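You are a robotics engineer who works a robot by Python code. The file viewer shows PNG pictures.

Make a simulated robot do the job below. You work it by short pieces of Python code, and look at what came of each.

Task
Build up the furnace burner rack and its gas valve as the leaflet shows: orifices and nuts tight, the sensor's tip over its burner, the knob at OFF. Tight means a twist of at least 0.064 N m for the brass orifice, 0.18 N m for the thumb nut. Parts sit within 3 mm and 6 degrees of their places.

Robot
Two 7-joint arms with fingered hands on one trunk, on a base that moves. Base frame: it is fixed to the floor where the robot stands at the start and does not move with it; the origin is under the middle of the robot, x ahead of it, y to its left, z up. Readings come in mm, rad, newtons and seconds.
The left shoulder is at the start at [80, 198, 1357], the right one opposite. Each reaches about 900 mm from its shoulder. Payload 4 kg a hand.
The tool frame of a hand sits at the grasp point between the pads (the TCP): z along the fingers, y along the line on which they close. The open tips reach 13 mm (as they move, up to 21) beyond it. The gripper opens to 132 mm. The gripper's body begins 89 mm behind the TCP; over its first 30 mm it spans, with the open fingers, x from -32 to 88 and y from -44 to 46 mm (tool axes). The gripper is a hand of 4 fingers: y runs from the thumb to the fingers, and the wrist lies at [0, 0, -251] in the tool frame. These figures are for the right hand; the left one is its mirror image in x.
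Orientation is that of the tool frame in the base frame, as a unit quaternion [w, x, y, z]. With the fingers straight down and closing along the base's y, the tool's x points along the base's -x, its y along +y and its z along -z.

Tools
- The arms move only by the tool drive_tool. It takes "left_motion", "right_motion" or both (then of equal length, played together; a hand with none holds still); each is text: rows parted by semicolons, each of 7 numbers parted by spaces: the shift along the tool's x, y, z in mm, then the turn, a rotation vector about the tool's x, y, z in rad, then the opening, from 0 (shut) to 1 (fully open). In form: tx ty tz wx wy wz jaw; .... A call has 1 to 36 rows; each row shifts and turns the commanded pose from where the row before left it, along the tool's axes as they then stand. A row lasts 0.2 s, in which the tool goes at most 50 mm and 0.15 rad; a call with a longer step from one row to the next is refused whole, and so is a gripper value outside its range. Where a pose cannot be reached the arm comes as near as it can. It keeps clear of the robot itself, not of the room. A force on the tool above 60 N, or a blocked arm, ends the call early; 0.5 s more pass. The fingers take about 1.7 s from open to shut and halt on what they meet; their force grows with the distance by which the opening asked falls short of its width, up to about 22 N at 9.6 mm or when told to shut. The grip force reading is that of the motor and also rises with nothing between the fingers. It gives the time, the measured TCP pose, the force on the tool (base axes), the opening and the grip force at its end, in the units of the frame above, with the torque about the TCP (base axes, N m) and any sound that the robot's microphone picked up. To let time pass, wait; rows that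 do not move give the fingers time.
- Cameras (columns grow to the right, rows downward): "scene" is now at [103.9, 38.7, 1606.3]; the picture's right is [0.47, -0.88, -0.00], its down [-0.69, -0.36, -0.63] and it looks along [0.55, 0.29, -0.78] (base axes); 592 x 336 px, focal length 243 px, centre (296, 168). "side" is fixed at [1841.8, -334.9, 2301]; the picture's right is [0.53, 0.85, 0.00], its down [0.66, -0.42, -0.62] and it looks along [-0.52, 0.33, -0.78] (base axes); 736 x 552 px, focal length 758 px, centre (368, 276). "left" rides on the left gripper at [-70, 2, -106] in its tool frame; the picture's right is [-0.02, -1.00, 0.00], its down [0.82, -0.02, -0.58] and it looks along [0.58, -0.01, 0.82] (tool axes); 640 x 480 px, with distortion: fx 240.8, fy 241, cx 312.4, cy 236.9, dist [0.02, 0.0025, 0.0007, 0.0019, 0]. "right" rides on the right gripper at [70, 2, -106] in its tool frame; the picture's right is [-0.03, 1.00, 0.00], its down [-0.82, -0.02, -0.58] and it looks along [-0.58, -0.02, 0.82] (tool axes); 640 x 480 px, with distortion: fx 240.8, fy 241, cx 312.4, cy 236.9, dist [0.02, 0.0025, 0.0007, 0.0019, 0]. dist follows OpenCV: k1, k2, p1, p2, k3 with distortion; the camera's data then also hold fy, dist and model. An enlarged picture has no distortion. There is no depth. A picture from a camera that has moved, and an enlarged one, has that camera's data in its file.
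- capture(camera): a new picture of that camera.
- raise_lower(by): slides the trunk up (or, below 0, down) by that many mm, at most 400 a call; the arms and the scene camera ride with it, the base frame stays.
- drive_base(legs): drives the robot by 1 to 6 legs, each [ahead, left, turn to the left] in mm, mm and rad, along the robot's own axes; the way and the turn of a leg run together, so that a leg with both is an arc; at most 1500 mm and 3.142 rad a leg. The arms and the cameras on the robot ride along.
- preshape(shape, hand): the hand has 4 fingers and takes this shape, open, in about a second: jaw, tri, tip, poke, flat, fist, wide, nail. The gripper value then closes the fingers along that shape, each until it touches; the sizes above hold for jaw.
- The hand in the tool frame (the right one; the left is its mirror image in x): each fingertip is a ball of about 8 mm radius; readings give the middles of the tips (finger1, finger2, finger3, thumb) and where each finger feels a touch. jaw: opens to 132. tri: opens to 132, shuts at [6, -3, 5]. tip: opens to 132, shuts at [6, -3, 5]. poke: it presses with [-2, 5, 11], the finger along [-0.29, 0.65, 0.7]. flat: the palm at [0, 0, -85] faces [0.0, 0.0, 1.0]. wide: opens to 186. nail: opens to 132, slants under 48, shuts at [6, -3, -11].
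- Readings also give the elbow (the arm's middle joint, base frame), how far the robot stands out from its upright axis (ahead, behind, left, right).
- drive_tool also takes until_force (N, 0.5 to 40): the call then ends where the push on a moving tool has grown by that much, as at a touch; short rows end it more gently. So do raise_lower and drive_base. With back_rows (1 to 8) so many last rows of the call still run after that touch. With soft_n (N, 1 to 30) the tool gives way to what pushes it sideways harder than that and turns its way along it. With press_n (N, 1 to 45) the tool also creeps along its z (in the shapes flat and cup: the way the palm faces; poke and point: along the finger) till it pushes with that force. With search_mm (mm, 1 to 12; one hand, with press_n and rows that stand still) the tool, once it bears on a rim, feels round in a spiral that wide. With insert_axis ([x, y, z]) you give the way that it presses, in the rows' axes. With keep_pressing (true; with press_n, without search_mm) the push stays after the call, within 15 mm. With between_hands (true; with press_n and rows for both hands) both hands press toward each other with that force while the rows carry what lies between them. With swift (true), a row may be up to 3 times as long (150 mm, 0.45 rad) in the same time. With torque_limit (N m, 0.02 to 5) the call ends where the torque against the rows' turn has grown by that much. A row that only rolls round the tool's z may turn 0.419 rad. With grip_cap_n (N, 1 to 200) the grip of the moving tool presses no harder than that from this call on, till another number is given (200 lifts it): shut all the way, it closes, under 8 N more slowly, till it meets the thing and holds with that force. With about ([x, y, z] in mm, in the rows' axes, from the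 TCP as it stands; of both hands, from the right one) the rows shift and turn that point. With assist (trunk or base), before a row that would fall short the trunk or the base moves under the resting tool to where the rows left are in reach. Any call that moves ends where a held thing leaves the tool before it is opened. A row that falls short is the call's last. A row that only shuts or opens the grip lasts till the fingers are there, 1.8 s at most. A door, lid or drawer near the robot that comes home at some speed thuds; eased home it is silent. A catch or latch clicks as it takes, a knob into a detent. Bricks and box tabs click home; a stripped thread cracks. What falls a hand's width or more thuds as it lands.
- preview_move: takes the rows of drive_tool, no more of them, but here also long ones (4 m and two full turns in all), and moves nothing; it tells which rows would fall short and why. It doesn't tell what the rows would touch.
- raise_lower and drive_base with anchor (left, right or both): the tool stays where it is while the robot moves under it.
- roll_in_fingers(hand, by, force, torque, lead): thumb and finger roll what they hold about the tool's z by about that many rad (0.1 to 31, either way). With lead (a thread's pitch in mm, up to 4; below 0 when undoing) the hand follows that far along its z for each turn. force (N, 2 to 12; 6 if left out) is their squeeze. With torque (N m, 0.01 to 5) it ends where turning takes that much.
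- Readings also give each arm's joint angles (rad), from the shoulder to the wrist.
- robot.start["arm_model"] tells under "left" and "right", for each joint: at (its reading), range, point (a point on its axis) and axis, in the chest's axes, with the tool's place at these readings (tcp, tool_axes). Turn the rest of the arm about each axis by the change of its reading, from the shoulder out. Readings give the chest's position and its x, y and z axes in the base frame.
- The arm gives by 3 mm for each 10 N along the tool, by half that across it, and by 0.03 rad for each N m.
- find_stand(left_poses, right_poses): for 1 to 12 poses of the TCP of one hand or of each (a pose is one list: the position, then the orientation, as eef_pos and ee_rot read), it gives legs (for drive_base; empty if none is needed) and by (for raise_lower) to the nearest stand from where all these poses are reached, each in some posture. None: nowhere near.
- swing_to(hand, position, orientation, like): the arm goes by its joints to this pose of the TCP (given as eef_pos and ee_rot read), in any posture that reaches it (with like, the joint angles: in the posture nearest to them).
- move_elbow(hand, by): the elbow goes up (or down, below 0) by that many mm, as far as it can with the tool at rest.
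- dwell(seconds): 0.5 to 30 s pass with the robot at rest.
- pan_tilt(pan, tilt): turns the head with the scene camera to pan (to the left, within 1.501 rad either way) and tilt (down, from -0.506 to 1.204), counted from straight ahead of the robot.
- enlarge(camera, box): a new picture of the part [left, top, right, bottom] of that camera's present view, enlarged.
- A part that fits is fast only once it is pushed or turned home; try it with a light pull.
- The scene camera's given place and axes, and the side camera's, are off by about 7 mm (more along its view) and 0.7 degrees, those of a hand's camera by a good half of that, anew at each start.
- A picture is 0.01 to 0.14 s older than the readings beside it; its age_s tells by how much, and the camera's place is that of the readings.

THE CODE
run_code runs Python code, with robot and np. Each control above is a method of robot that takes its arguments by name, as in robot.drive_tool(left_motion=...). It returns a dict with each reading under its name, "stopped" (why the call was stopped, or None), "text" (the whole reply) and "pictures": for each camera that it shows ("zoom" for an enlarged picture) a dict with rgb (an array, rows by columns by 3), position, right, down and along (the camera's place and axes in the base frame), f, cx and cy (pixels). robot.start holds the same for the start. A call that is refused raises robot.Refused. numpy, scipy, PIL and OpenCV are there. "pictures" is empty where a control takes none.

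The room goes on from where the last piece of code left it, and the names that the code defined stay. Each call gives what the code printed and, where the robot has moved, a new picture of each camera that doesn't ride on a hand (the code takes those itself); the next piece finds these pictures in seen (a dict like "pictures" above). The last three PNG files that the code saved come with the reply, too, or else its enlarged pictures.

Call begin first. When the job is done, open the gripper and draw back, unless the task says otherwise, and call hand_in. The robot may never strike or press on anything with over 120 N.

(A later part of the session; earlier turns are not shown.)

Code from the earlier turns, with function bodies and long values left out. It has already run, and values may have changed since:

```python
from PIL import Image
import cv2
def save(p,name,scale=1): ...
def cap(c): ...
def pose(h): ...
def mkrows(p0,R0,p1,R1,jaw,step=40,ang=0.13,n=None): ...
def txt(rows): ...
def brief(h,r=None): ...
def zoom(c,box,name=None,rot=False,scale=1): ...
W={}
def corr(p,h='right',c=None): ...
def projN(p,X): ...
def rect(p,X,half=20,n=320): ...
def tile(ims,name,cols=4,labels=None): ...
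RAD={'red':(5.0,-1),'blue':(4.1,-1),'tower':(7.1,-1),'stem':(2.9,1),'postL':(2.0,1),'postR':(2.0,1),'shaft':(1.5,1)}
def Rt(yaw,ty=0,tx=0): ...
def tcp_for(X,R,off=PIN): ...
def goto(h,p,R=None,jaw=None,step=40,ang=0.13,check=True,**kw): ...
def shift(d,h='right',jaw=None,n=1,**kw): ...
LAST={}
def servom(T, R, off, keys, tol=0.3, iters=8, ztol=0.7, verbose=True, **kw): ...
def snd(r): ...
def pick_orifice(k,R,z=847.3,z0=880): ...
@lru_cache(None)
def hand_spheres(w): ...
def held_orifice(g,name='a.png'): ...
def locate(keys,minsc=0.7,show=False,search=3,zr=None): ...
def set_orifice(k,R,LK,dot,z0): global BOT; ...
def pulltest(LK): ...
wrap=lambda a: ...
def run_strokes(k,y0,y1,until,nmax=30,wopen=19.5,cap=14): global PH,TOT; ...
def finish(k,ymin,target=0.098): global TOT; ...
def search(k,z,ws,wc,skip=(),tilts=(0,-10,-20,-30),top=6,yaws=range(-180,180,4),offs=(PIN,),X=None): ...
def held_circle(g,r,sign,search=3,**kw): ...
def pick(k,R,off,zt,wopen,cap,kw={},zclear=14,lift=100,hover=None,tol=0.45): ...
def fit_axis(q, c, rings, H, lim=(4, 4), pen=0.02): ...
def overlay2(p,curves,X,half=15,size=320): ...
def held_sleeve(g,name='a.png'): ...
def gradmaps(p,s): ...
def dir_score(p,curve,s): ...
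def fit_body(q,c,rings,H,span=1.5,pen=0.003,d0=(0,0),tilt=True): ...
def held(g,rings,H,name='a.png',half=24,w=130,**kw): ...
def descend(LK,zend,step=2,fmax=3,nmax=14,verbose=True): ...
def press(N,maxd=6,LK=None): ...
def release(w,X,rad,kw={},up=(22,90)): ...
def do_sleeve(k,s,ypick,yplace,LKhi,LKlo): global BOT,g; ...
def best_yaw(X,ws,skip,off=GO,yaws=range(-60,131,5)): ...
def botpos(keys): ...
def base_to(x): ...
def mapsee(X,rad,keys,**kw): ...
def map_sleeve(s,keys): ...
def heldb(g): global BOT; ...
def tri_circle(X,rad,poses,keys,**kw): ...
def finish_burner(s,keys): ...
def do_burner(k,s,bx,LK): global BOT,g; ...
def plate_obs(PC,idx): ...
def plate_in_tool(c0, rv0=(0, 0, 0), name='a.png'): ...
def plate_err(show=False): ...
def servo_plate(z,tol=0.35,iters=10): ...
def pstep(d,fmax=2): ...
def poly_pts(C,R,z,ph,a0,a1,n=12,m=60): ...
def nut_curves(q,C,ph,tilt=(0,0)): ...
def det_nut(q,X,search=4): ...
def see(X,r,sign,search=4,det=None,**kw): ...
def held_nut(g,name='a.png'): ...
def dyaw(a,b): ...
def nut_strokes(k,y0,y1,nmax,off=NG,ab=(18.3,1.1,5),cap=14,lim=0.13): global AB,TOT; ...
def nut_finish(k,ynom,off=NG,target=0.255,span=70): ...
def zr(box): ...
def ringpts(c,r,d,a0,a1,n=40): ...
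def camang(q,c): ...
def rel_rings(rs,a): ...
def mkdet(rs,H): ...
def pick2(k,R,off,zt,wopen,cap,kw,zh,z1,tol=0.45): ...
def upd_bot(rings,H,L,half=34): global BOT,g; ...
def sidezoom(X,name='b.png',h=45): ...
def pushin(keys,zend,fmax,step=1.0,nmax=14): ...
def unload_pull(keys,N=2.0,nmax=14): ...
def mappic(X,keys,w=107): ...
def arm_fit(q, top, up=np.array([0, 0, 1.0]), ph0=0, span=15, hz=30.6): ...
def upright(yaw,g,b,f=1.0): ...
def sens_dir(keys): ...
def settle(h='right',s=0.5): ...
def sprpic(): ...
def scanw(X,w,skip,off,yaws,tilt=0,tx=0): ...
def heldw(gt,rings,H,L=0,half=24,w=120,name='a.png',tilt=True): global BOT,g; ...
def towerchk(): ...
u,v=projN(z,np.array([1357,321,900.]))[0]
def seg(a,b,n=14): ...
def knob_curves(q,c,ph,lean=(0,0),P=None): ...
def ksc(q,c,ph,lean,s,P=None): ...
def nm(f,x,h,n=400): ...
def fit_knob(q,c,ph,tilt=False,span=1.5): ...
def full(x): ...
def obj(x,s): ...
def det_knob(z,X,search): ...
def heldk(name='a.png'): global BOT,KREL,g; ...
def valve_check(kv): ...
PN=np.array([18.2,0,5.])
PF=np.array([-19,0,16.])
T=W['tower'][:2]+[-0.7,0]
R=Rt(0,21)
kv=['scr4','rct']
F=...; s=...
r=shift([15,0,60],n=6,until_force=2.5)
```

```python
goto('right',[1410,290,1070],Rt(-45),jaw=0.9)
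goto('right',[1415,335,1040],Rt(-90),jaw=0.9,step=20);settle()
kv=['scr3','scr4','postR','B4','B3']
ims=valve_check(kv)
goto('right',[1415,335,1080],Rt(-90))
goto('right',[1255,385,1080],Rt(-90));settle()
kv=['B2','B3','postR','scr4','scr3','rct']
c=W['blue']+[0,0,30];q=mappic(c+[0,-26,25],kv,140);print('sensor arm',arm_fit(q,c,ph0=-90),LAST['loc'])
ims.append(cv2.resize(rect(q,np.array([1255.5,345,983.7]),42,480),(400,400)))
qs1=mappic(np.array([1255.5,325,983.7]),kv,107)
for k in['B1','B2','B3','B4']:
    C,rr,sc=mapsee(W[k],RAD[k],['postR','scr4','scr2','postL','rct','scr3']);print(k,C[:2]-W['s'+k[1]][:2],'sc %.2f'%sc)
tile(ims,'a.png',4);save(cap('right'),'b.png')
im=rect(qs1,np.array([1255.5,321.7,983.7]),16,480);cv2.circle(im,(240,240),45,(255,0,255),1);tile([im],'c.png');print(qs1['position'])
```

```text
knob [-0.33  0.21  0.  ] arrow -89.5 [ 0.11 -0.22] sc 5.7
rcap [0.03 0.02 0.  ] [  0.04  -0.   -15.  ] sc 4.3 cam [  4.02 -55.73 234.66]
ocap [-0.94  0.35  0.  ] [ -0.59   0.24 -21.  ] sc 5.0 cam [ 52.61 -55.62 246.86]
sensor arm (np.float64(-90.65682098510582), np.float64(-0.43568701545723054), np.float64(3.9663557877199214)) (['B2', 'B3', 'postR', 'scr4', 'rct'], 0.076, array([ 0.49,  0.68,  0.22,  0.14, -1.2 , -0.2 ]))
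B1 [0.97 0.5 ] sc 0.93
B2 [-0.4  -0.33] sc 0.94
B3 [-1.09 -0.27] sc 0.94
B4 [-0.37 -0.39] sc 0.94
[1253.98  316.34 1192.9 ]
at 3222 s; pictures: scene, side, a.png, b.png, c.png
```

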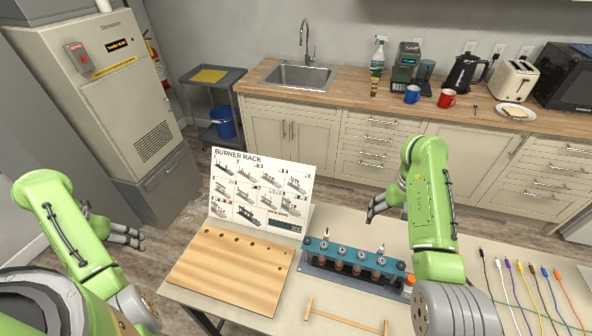

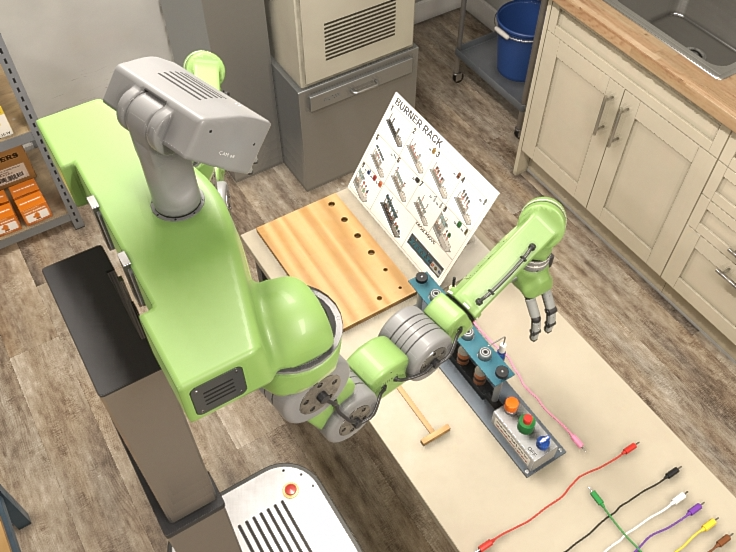

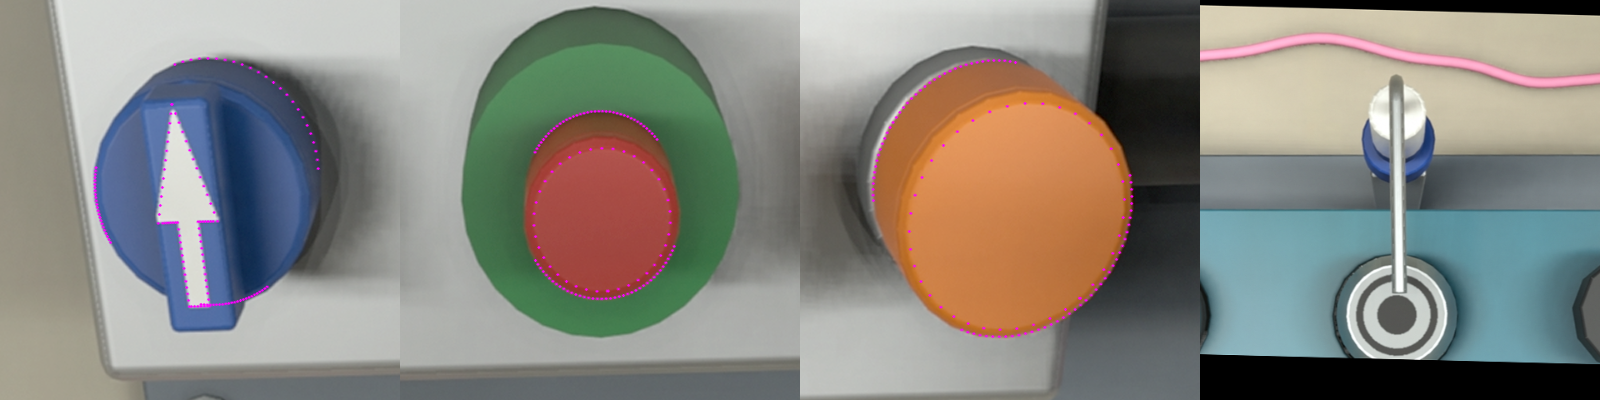

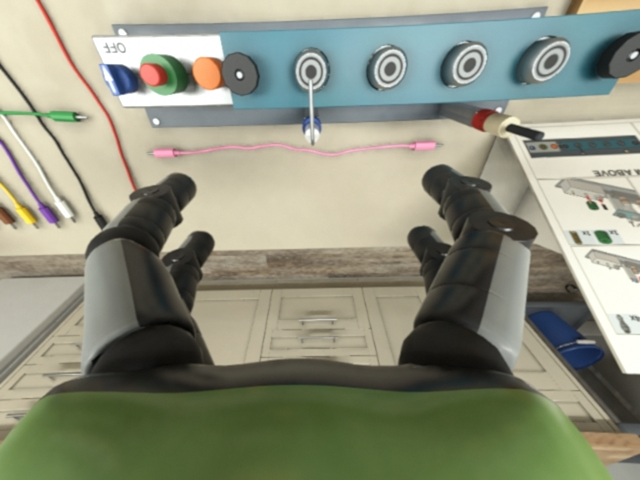

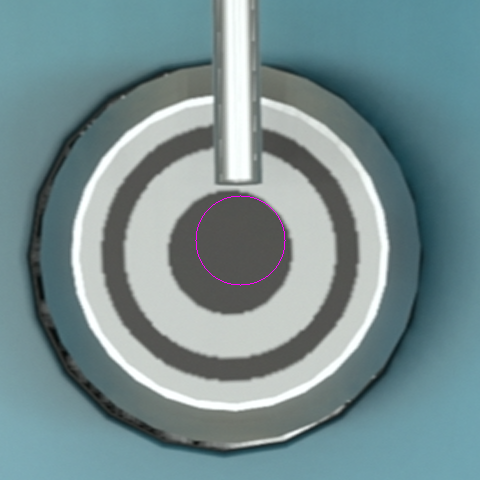

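```python
goto('right',[1255,330,1120],Rt(-90),jaw=1.0)
goto('right',[1230,170,1050],Rt(-90,-40),step=30);settle()
b=corr(cap('right'));z=zoom('right',[130,40,520,230]);Image.fromarray(z['rgb'][::-1,::-1]).resize((1280,int(1280*z['rgb'].shape[0]/z['rgb'].shape[1])),Image.LANCZOS).save('a.png')
goto('right',[1330,150,1130],Rt(-90,-20))
goto('right',[1560,60,1130],Rt(-90,-10));settle();brief('right');brief('left')
s=cap('scene');u,v=projN(s,np.array([1240,322,900.]))[0];z=zoom('scene',[u-95,v-54,u+95,v+54],'b.png',scale=2)
s=cap('side');u,v=projN(s,np.array([1240,322,900.]))[0];zoom('side',[u-150,v-112,u+150,v+112],'c.png',scale=1.5);
```

```text
Traceback (most recent call last):
  File "code201", line 5, in <module>
    goto('right',[1560,60,1130],Rt(-90,-10));settle();brief('right');brief('left')
    ~~~~^^^^^^^^^^^^^^^^^^^^^^^^^^^^^^^^^^^^
  File "code31", line 27, in goto
    if 'fall short' in t: raise Short(t)
                          ^^^^^^^^^^^^^^
Short: right hand would fall short: row 1, 2, 3, 4, 5, 6, 7 (row 1: the arm would meet the robot's body; short by 4.0 mm and 0.0 rad; no clear posture reaches the last pose from here; it does with the base -71.0 mm ahead and 71.0 to the left; it does with the tool turned by [0.262, 0.0, 0.0] rad about the base axes; with assist the robot looks for a place from which the rows are in reach)
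right fingertips at the last pose, as now bent (base frame): [[1488.0, 45.0, 1123.0], [1488.0, 81.0, 1129.0], [1636.0, 81.0, 1129.0], [1636.0, 45.0, 1123.0]]
at 3227 s; pictures: scene, side, a.png
```

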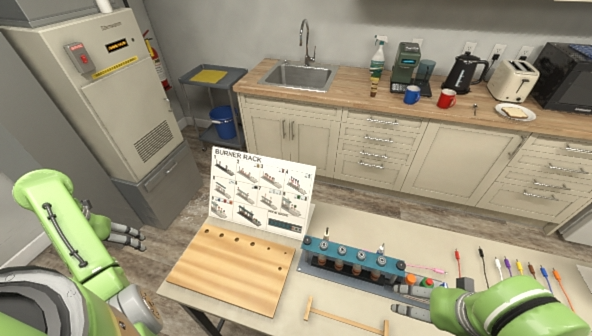

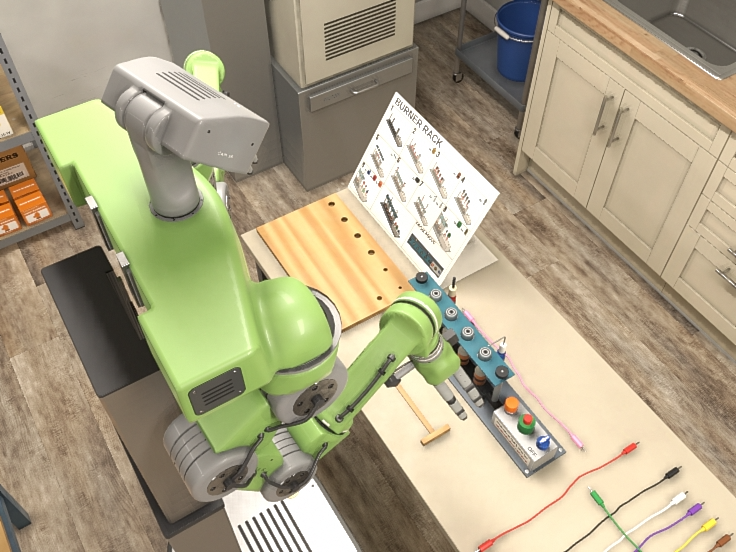

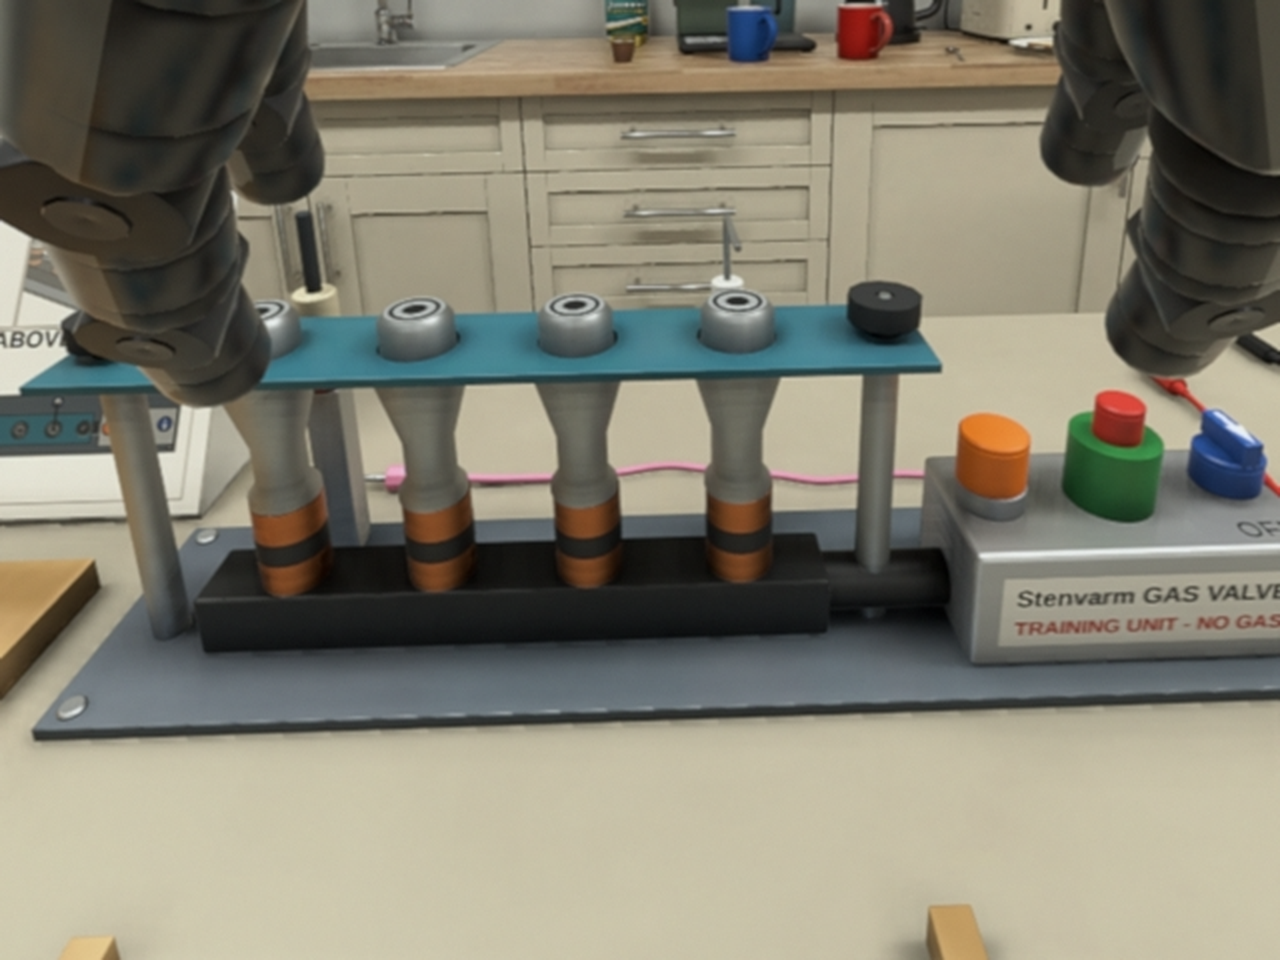

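```python
brief('right')
goto('right',[1350,225,1160],Rt(-90,-20))
goto('right',[1620,200,1180],Rt(-90,-15));settle();brief('right');brief('left')
s=cap('scene');u,v=projN(s,np.array([1240,322,900.]))[0];z=zoom('scene',[u-95,v-54,u+95,v+54],'b.png',scale=2)
s=cap('side');u,v=projN(s,np.array([1240,322,900.]))[0];zoom('side',[u-150,v-112,u+150,v+112],'c.png',scale=1.5)
tile([robot.start['pictures']['side']['rgb'],s['rgb']],'a.png',2)
```

```text
right pos [1328.2  147.7 1129. ] yaw -90.2 z [0.004, 0.34, -0.94] F [-0.2, 0.2, 0.7] T [0.01, -0.04, -0.02] w 131.9 gf 0.0 stop None
right pos [1373.2  223.6 1161.4] yaw -90.0 z [-0.003, 0.334, -0.942] F [0.3, -0.2, 0.2] T [0.02, 0.0, -0.01] w 131.9 gf 0.1 stop None
left pos [ 544.5   70.4 1069.7] yaw -45.5 z [-0.005, -0.002, -1.0] F [1.1, -0.5, -0.6] T [0.01, -0.02, 0.01] w 131.9 gf 0.0 stop None
at 3230 s; pictures: scene, side, b.png, c.png, a.png
```

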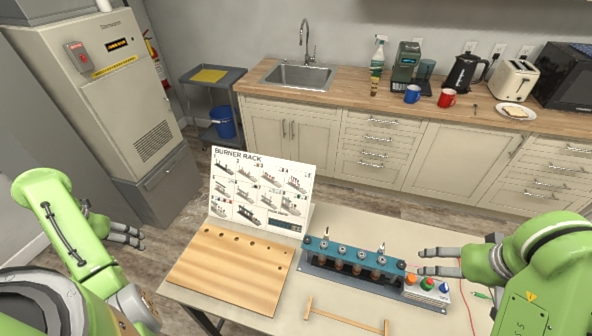

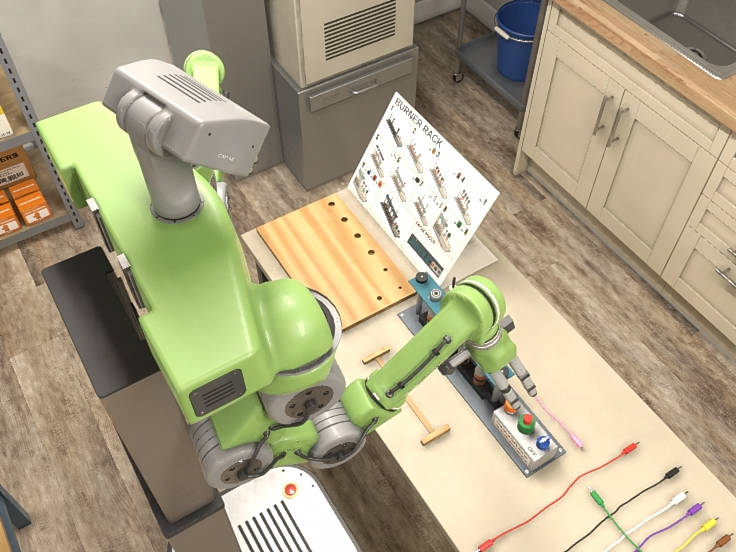

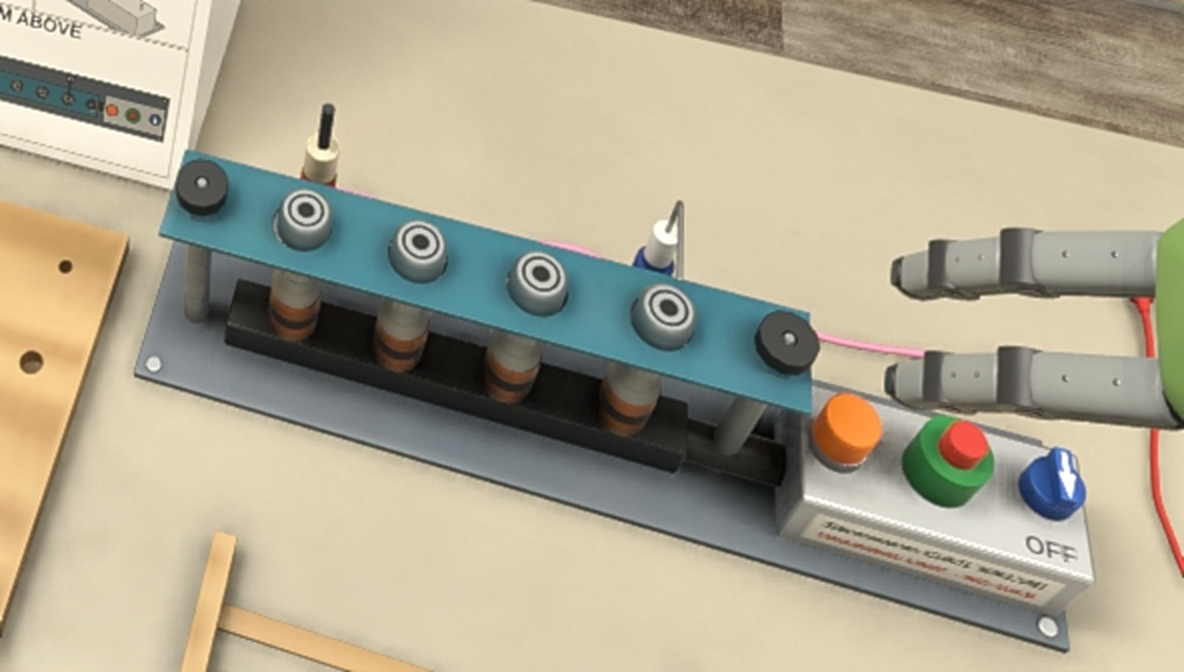

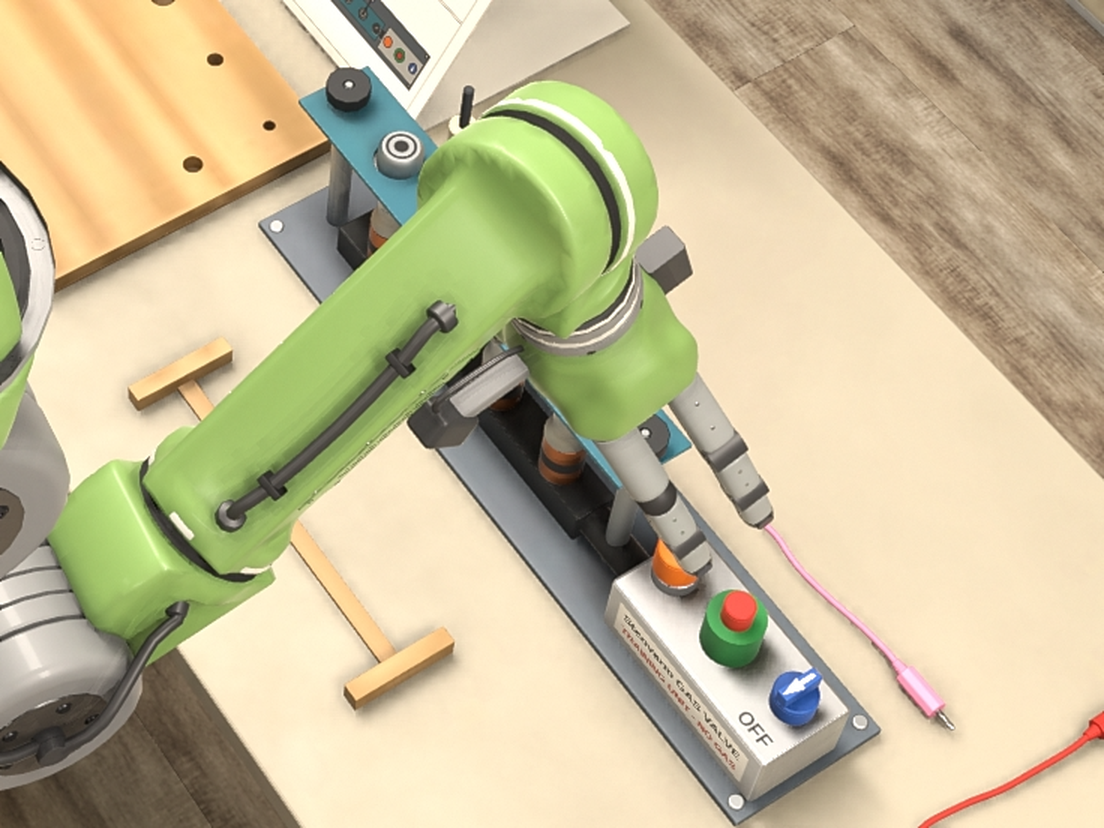

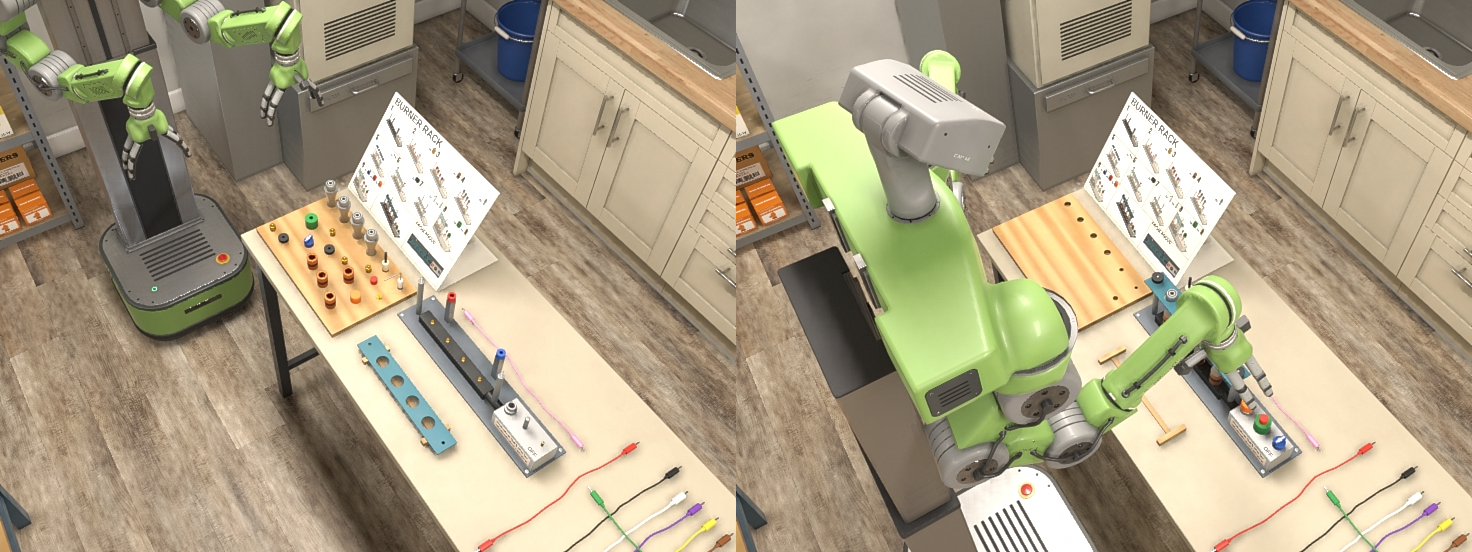

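```python
r=settle();print(r['text'][:1800])
p0,R0=pose('right');print(robot.preview_move(right_motion=txt(mkrows(p0,R0,np.array([1620,200,1180.]),Rt(-90,-15),1.0,40,0.13)))['text'][:900])
```

```text
time_s: 3230.1
left_eef_pos: [544.5, 70.1, 1069.7]
left_ee_rot: [0.002, 0.922, -0.387, -0.003]
left_force: [-0.7, 0.3, 0.4]
left_mean force: [0.16, 0.15, 0.37]
left_ft_torque: [-0.03, 0.01, -0.01]
left_grip_width: 131.9
left_gripper_force: 0.0
left_shape: jaw
left_fingertips: [[-19.1, 73.9, 5.4], [17.6, 73.5, 4.8], [18.0, -73.6, 5.3], [-17.9, -73.8, 4.6]]
left_joint angles: [1.094, -0.028, 1.152, 0.941, 1.288, -2.857, 2.546]
left_elbow: [801.4, -63.9, 1206.7]
right_eef_pos: [1373.1, 223.3, 1161.6]
right_ee_rot: [0.119, -0.697, 0.697, 0.121]
right_force: [-0.6, -0.4, -0.4]
right_mean force: [0.05, -0.03, -0.07]
right_ft_torque: [0.0, 0.01, -0.02]
right_grip_width: 131.9
right_gripper_force: 0.2
right_shape: tip
right_fingertips: [[17.9, 74.2, 4.5], [-18.8, 74.6, 4.8], [-17.7, -73.8, 4.7], [18.1, -73.8, 4.5]]
right_joint angles: [0.127, -0.712, 1.564, 1.515, 2.009, 2.742, 0.283]
right_elbow: [1342.9, -96.3, 1202.8]
trunk travel left (down, up): [-827.0, 13.0]
robot x, y, heading: [1144.8, -214.5, 1.568]
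stands out: [473.0, 275.0, 676.0, 314.0]
chest position: [1139.7, -215.9, 1417.7]
chest axes: [[0.0032, 1.0, -0.0011], [-1.0, 0.0032, -0.0011], [-0.0011, 0.0011, 1.0]]
head pan, tilt: [0.298, 0.752]
every row is in reach
right fingertips at the last pose, as now bent (base frame): [[1546.0, 185.0, 1172.0], [1546.0, 220.0, 1181.0], [1694.0, 220.0, 1181.0], [1694.0, 185.0, 1172.0]]
at 3230 s; pictures: scene, side
```

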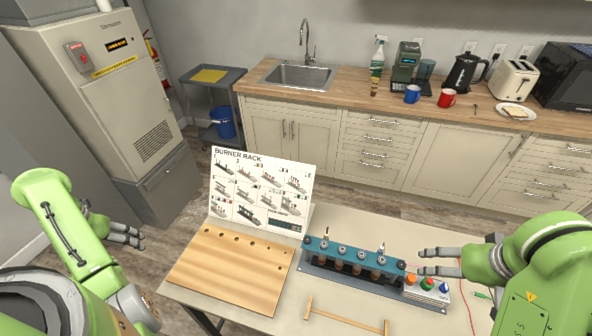

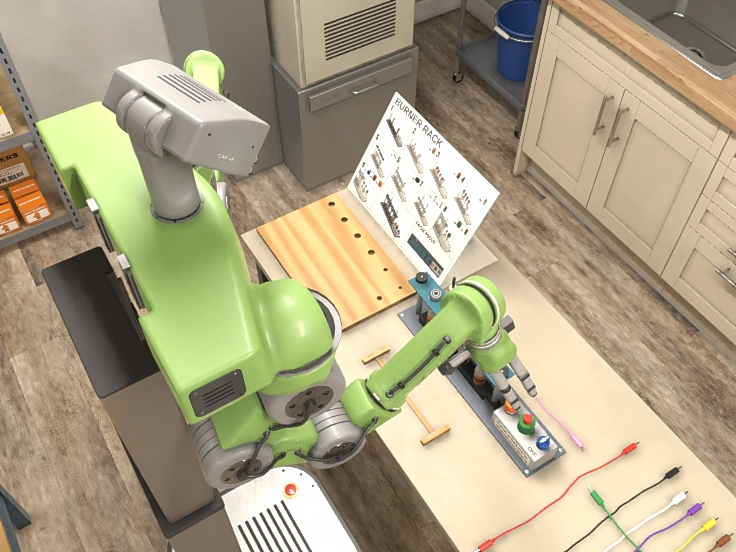

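Request:
hand_in()

```text
Handed in.
```

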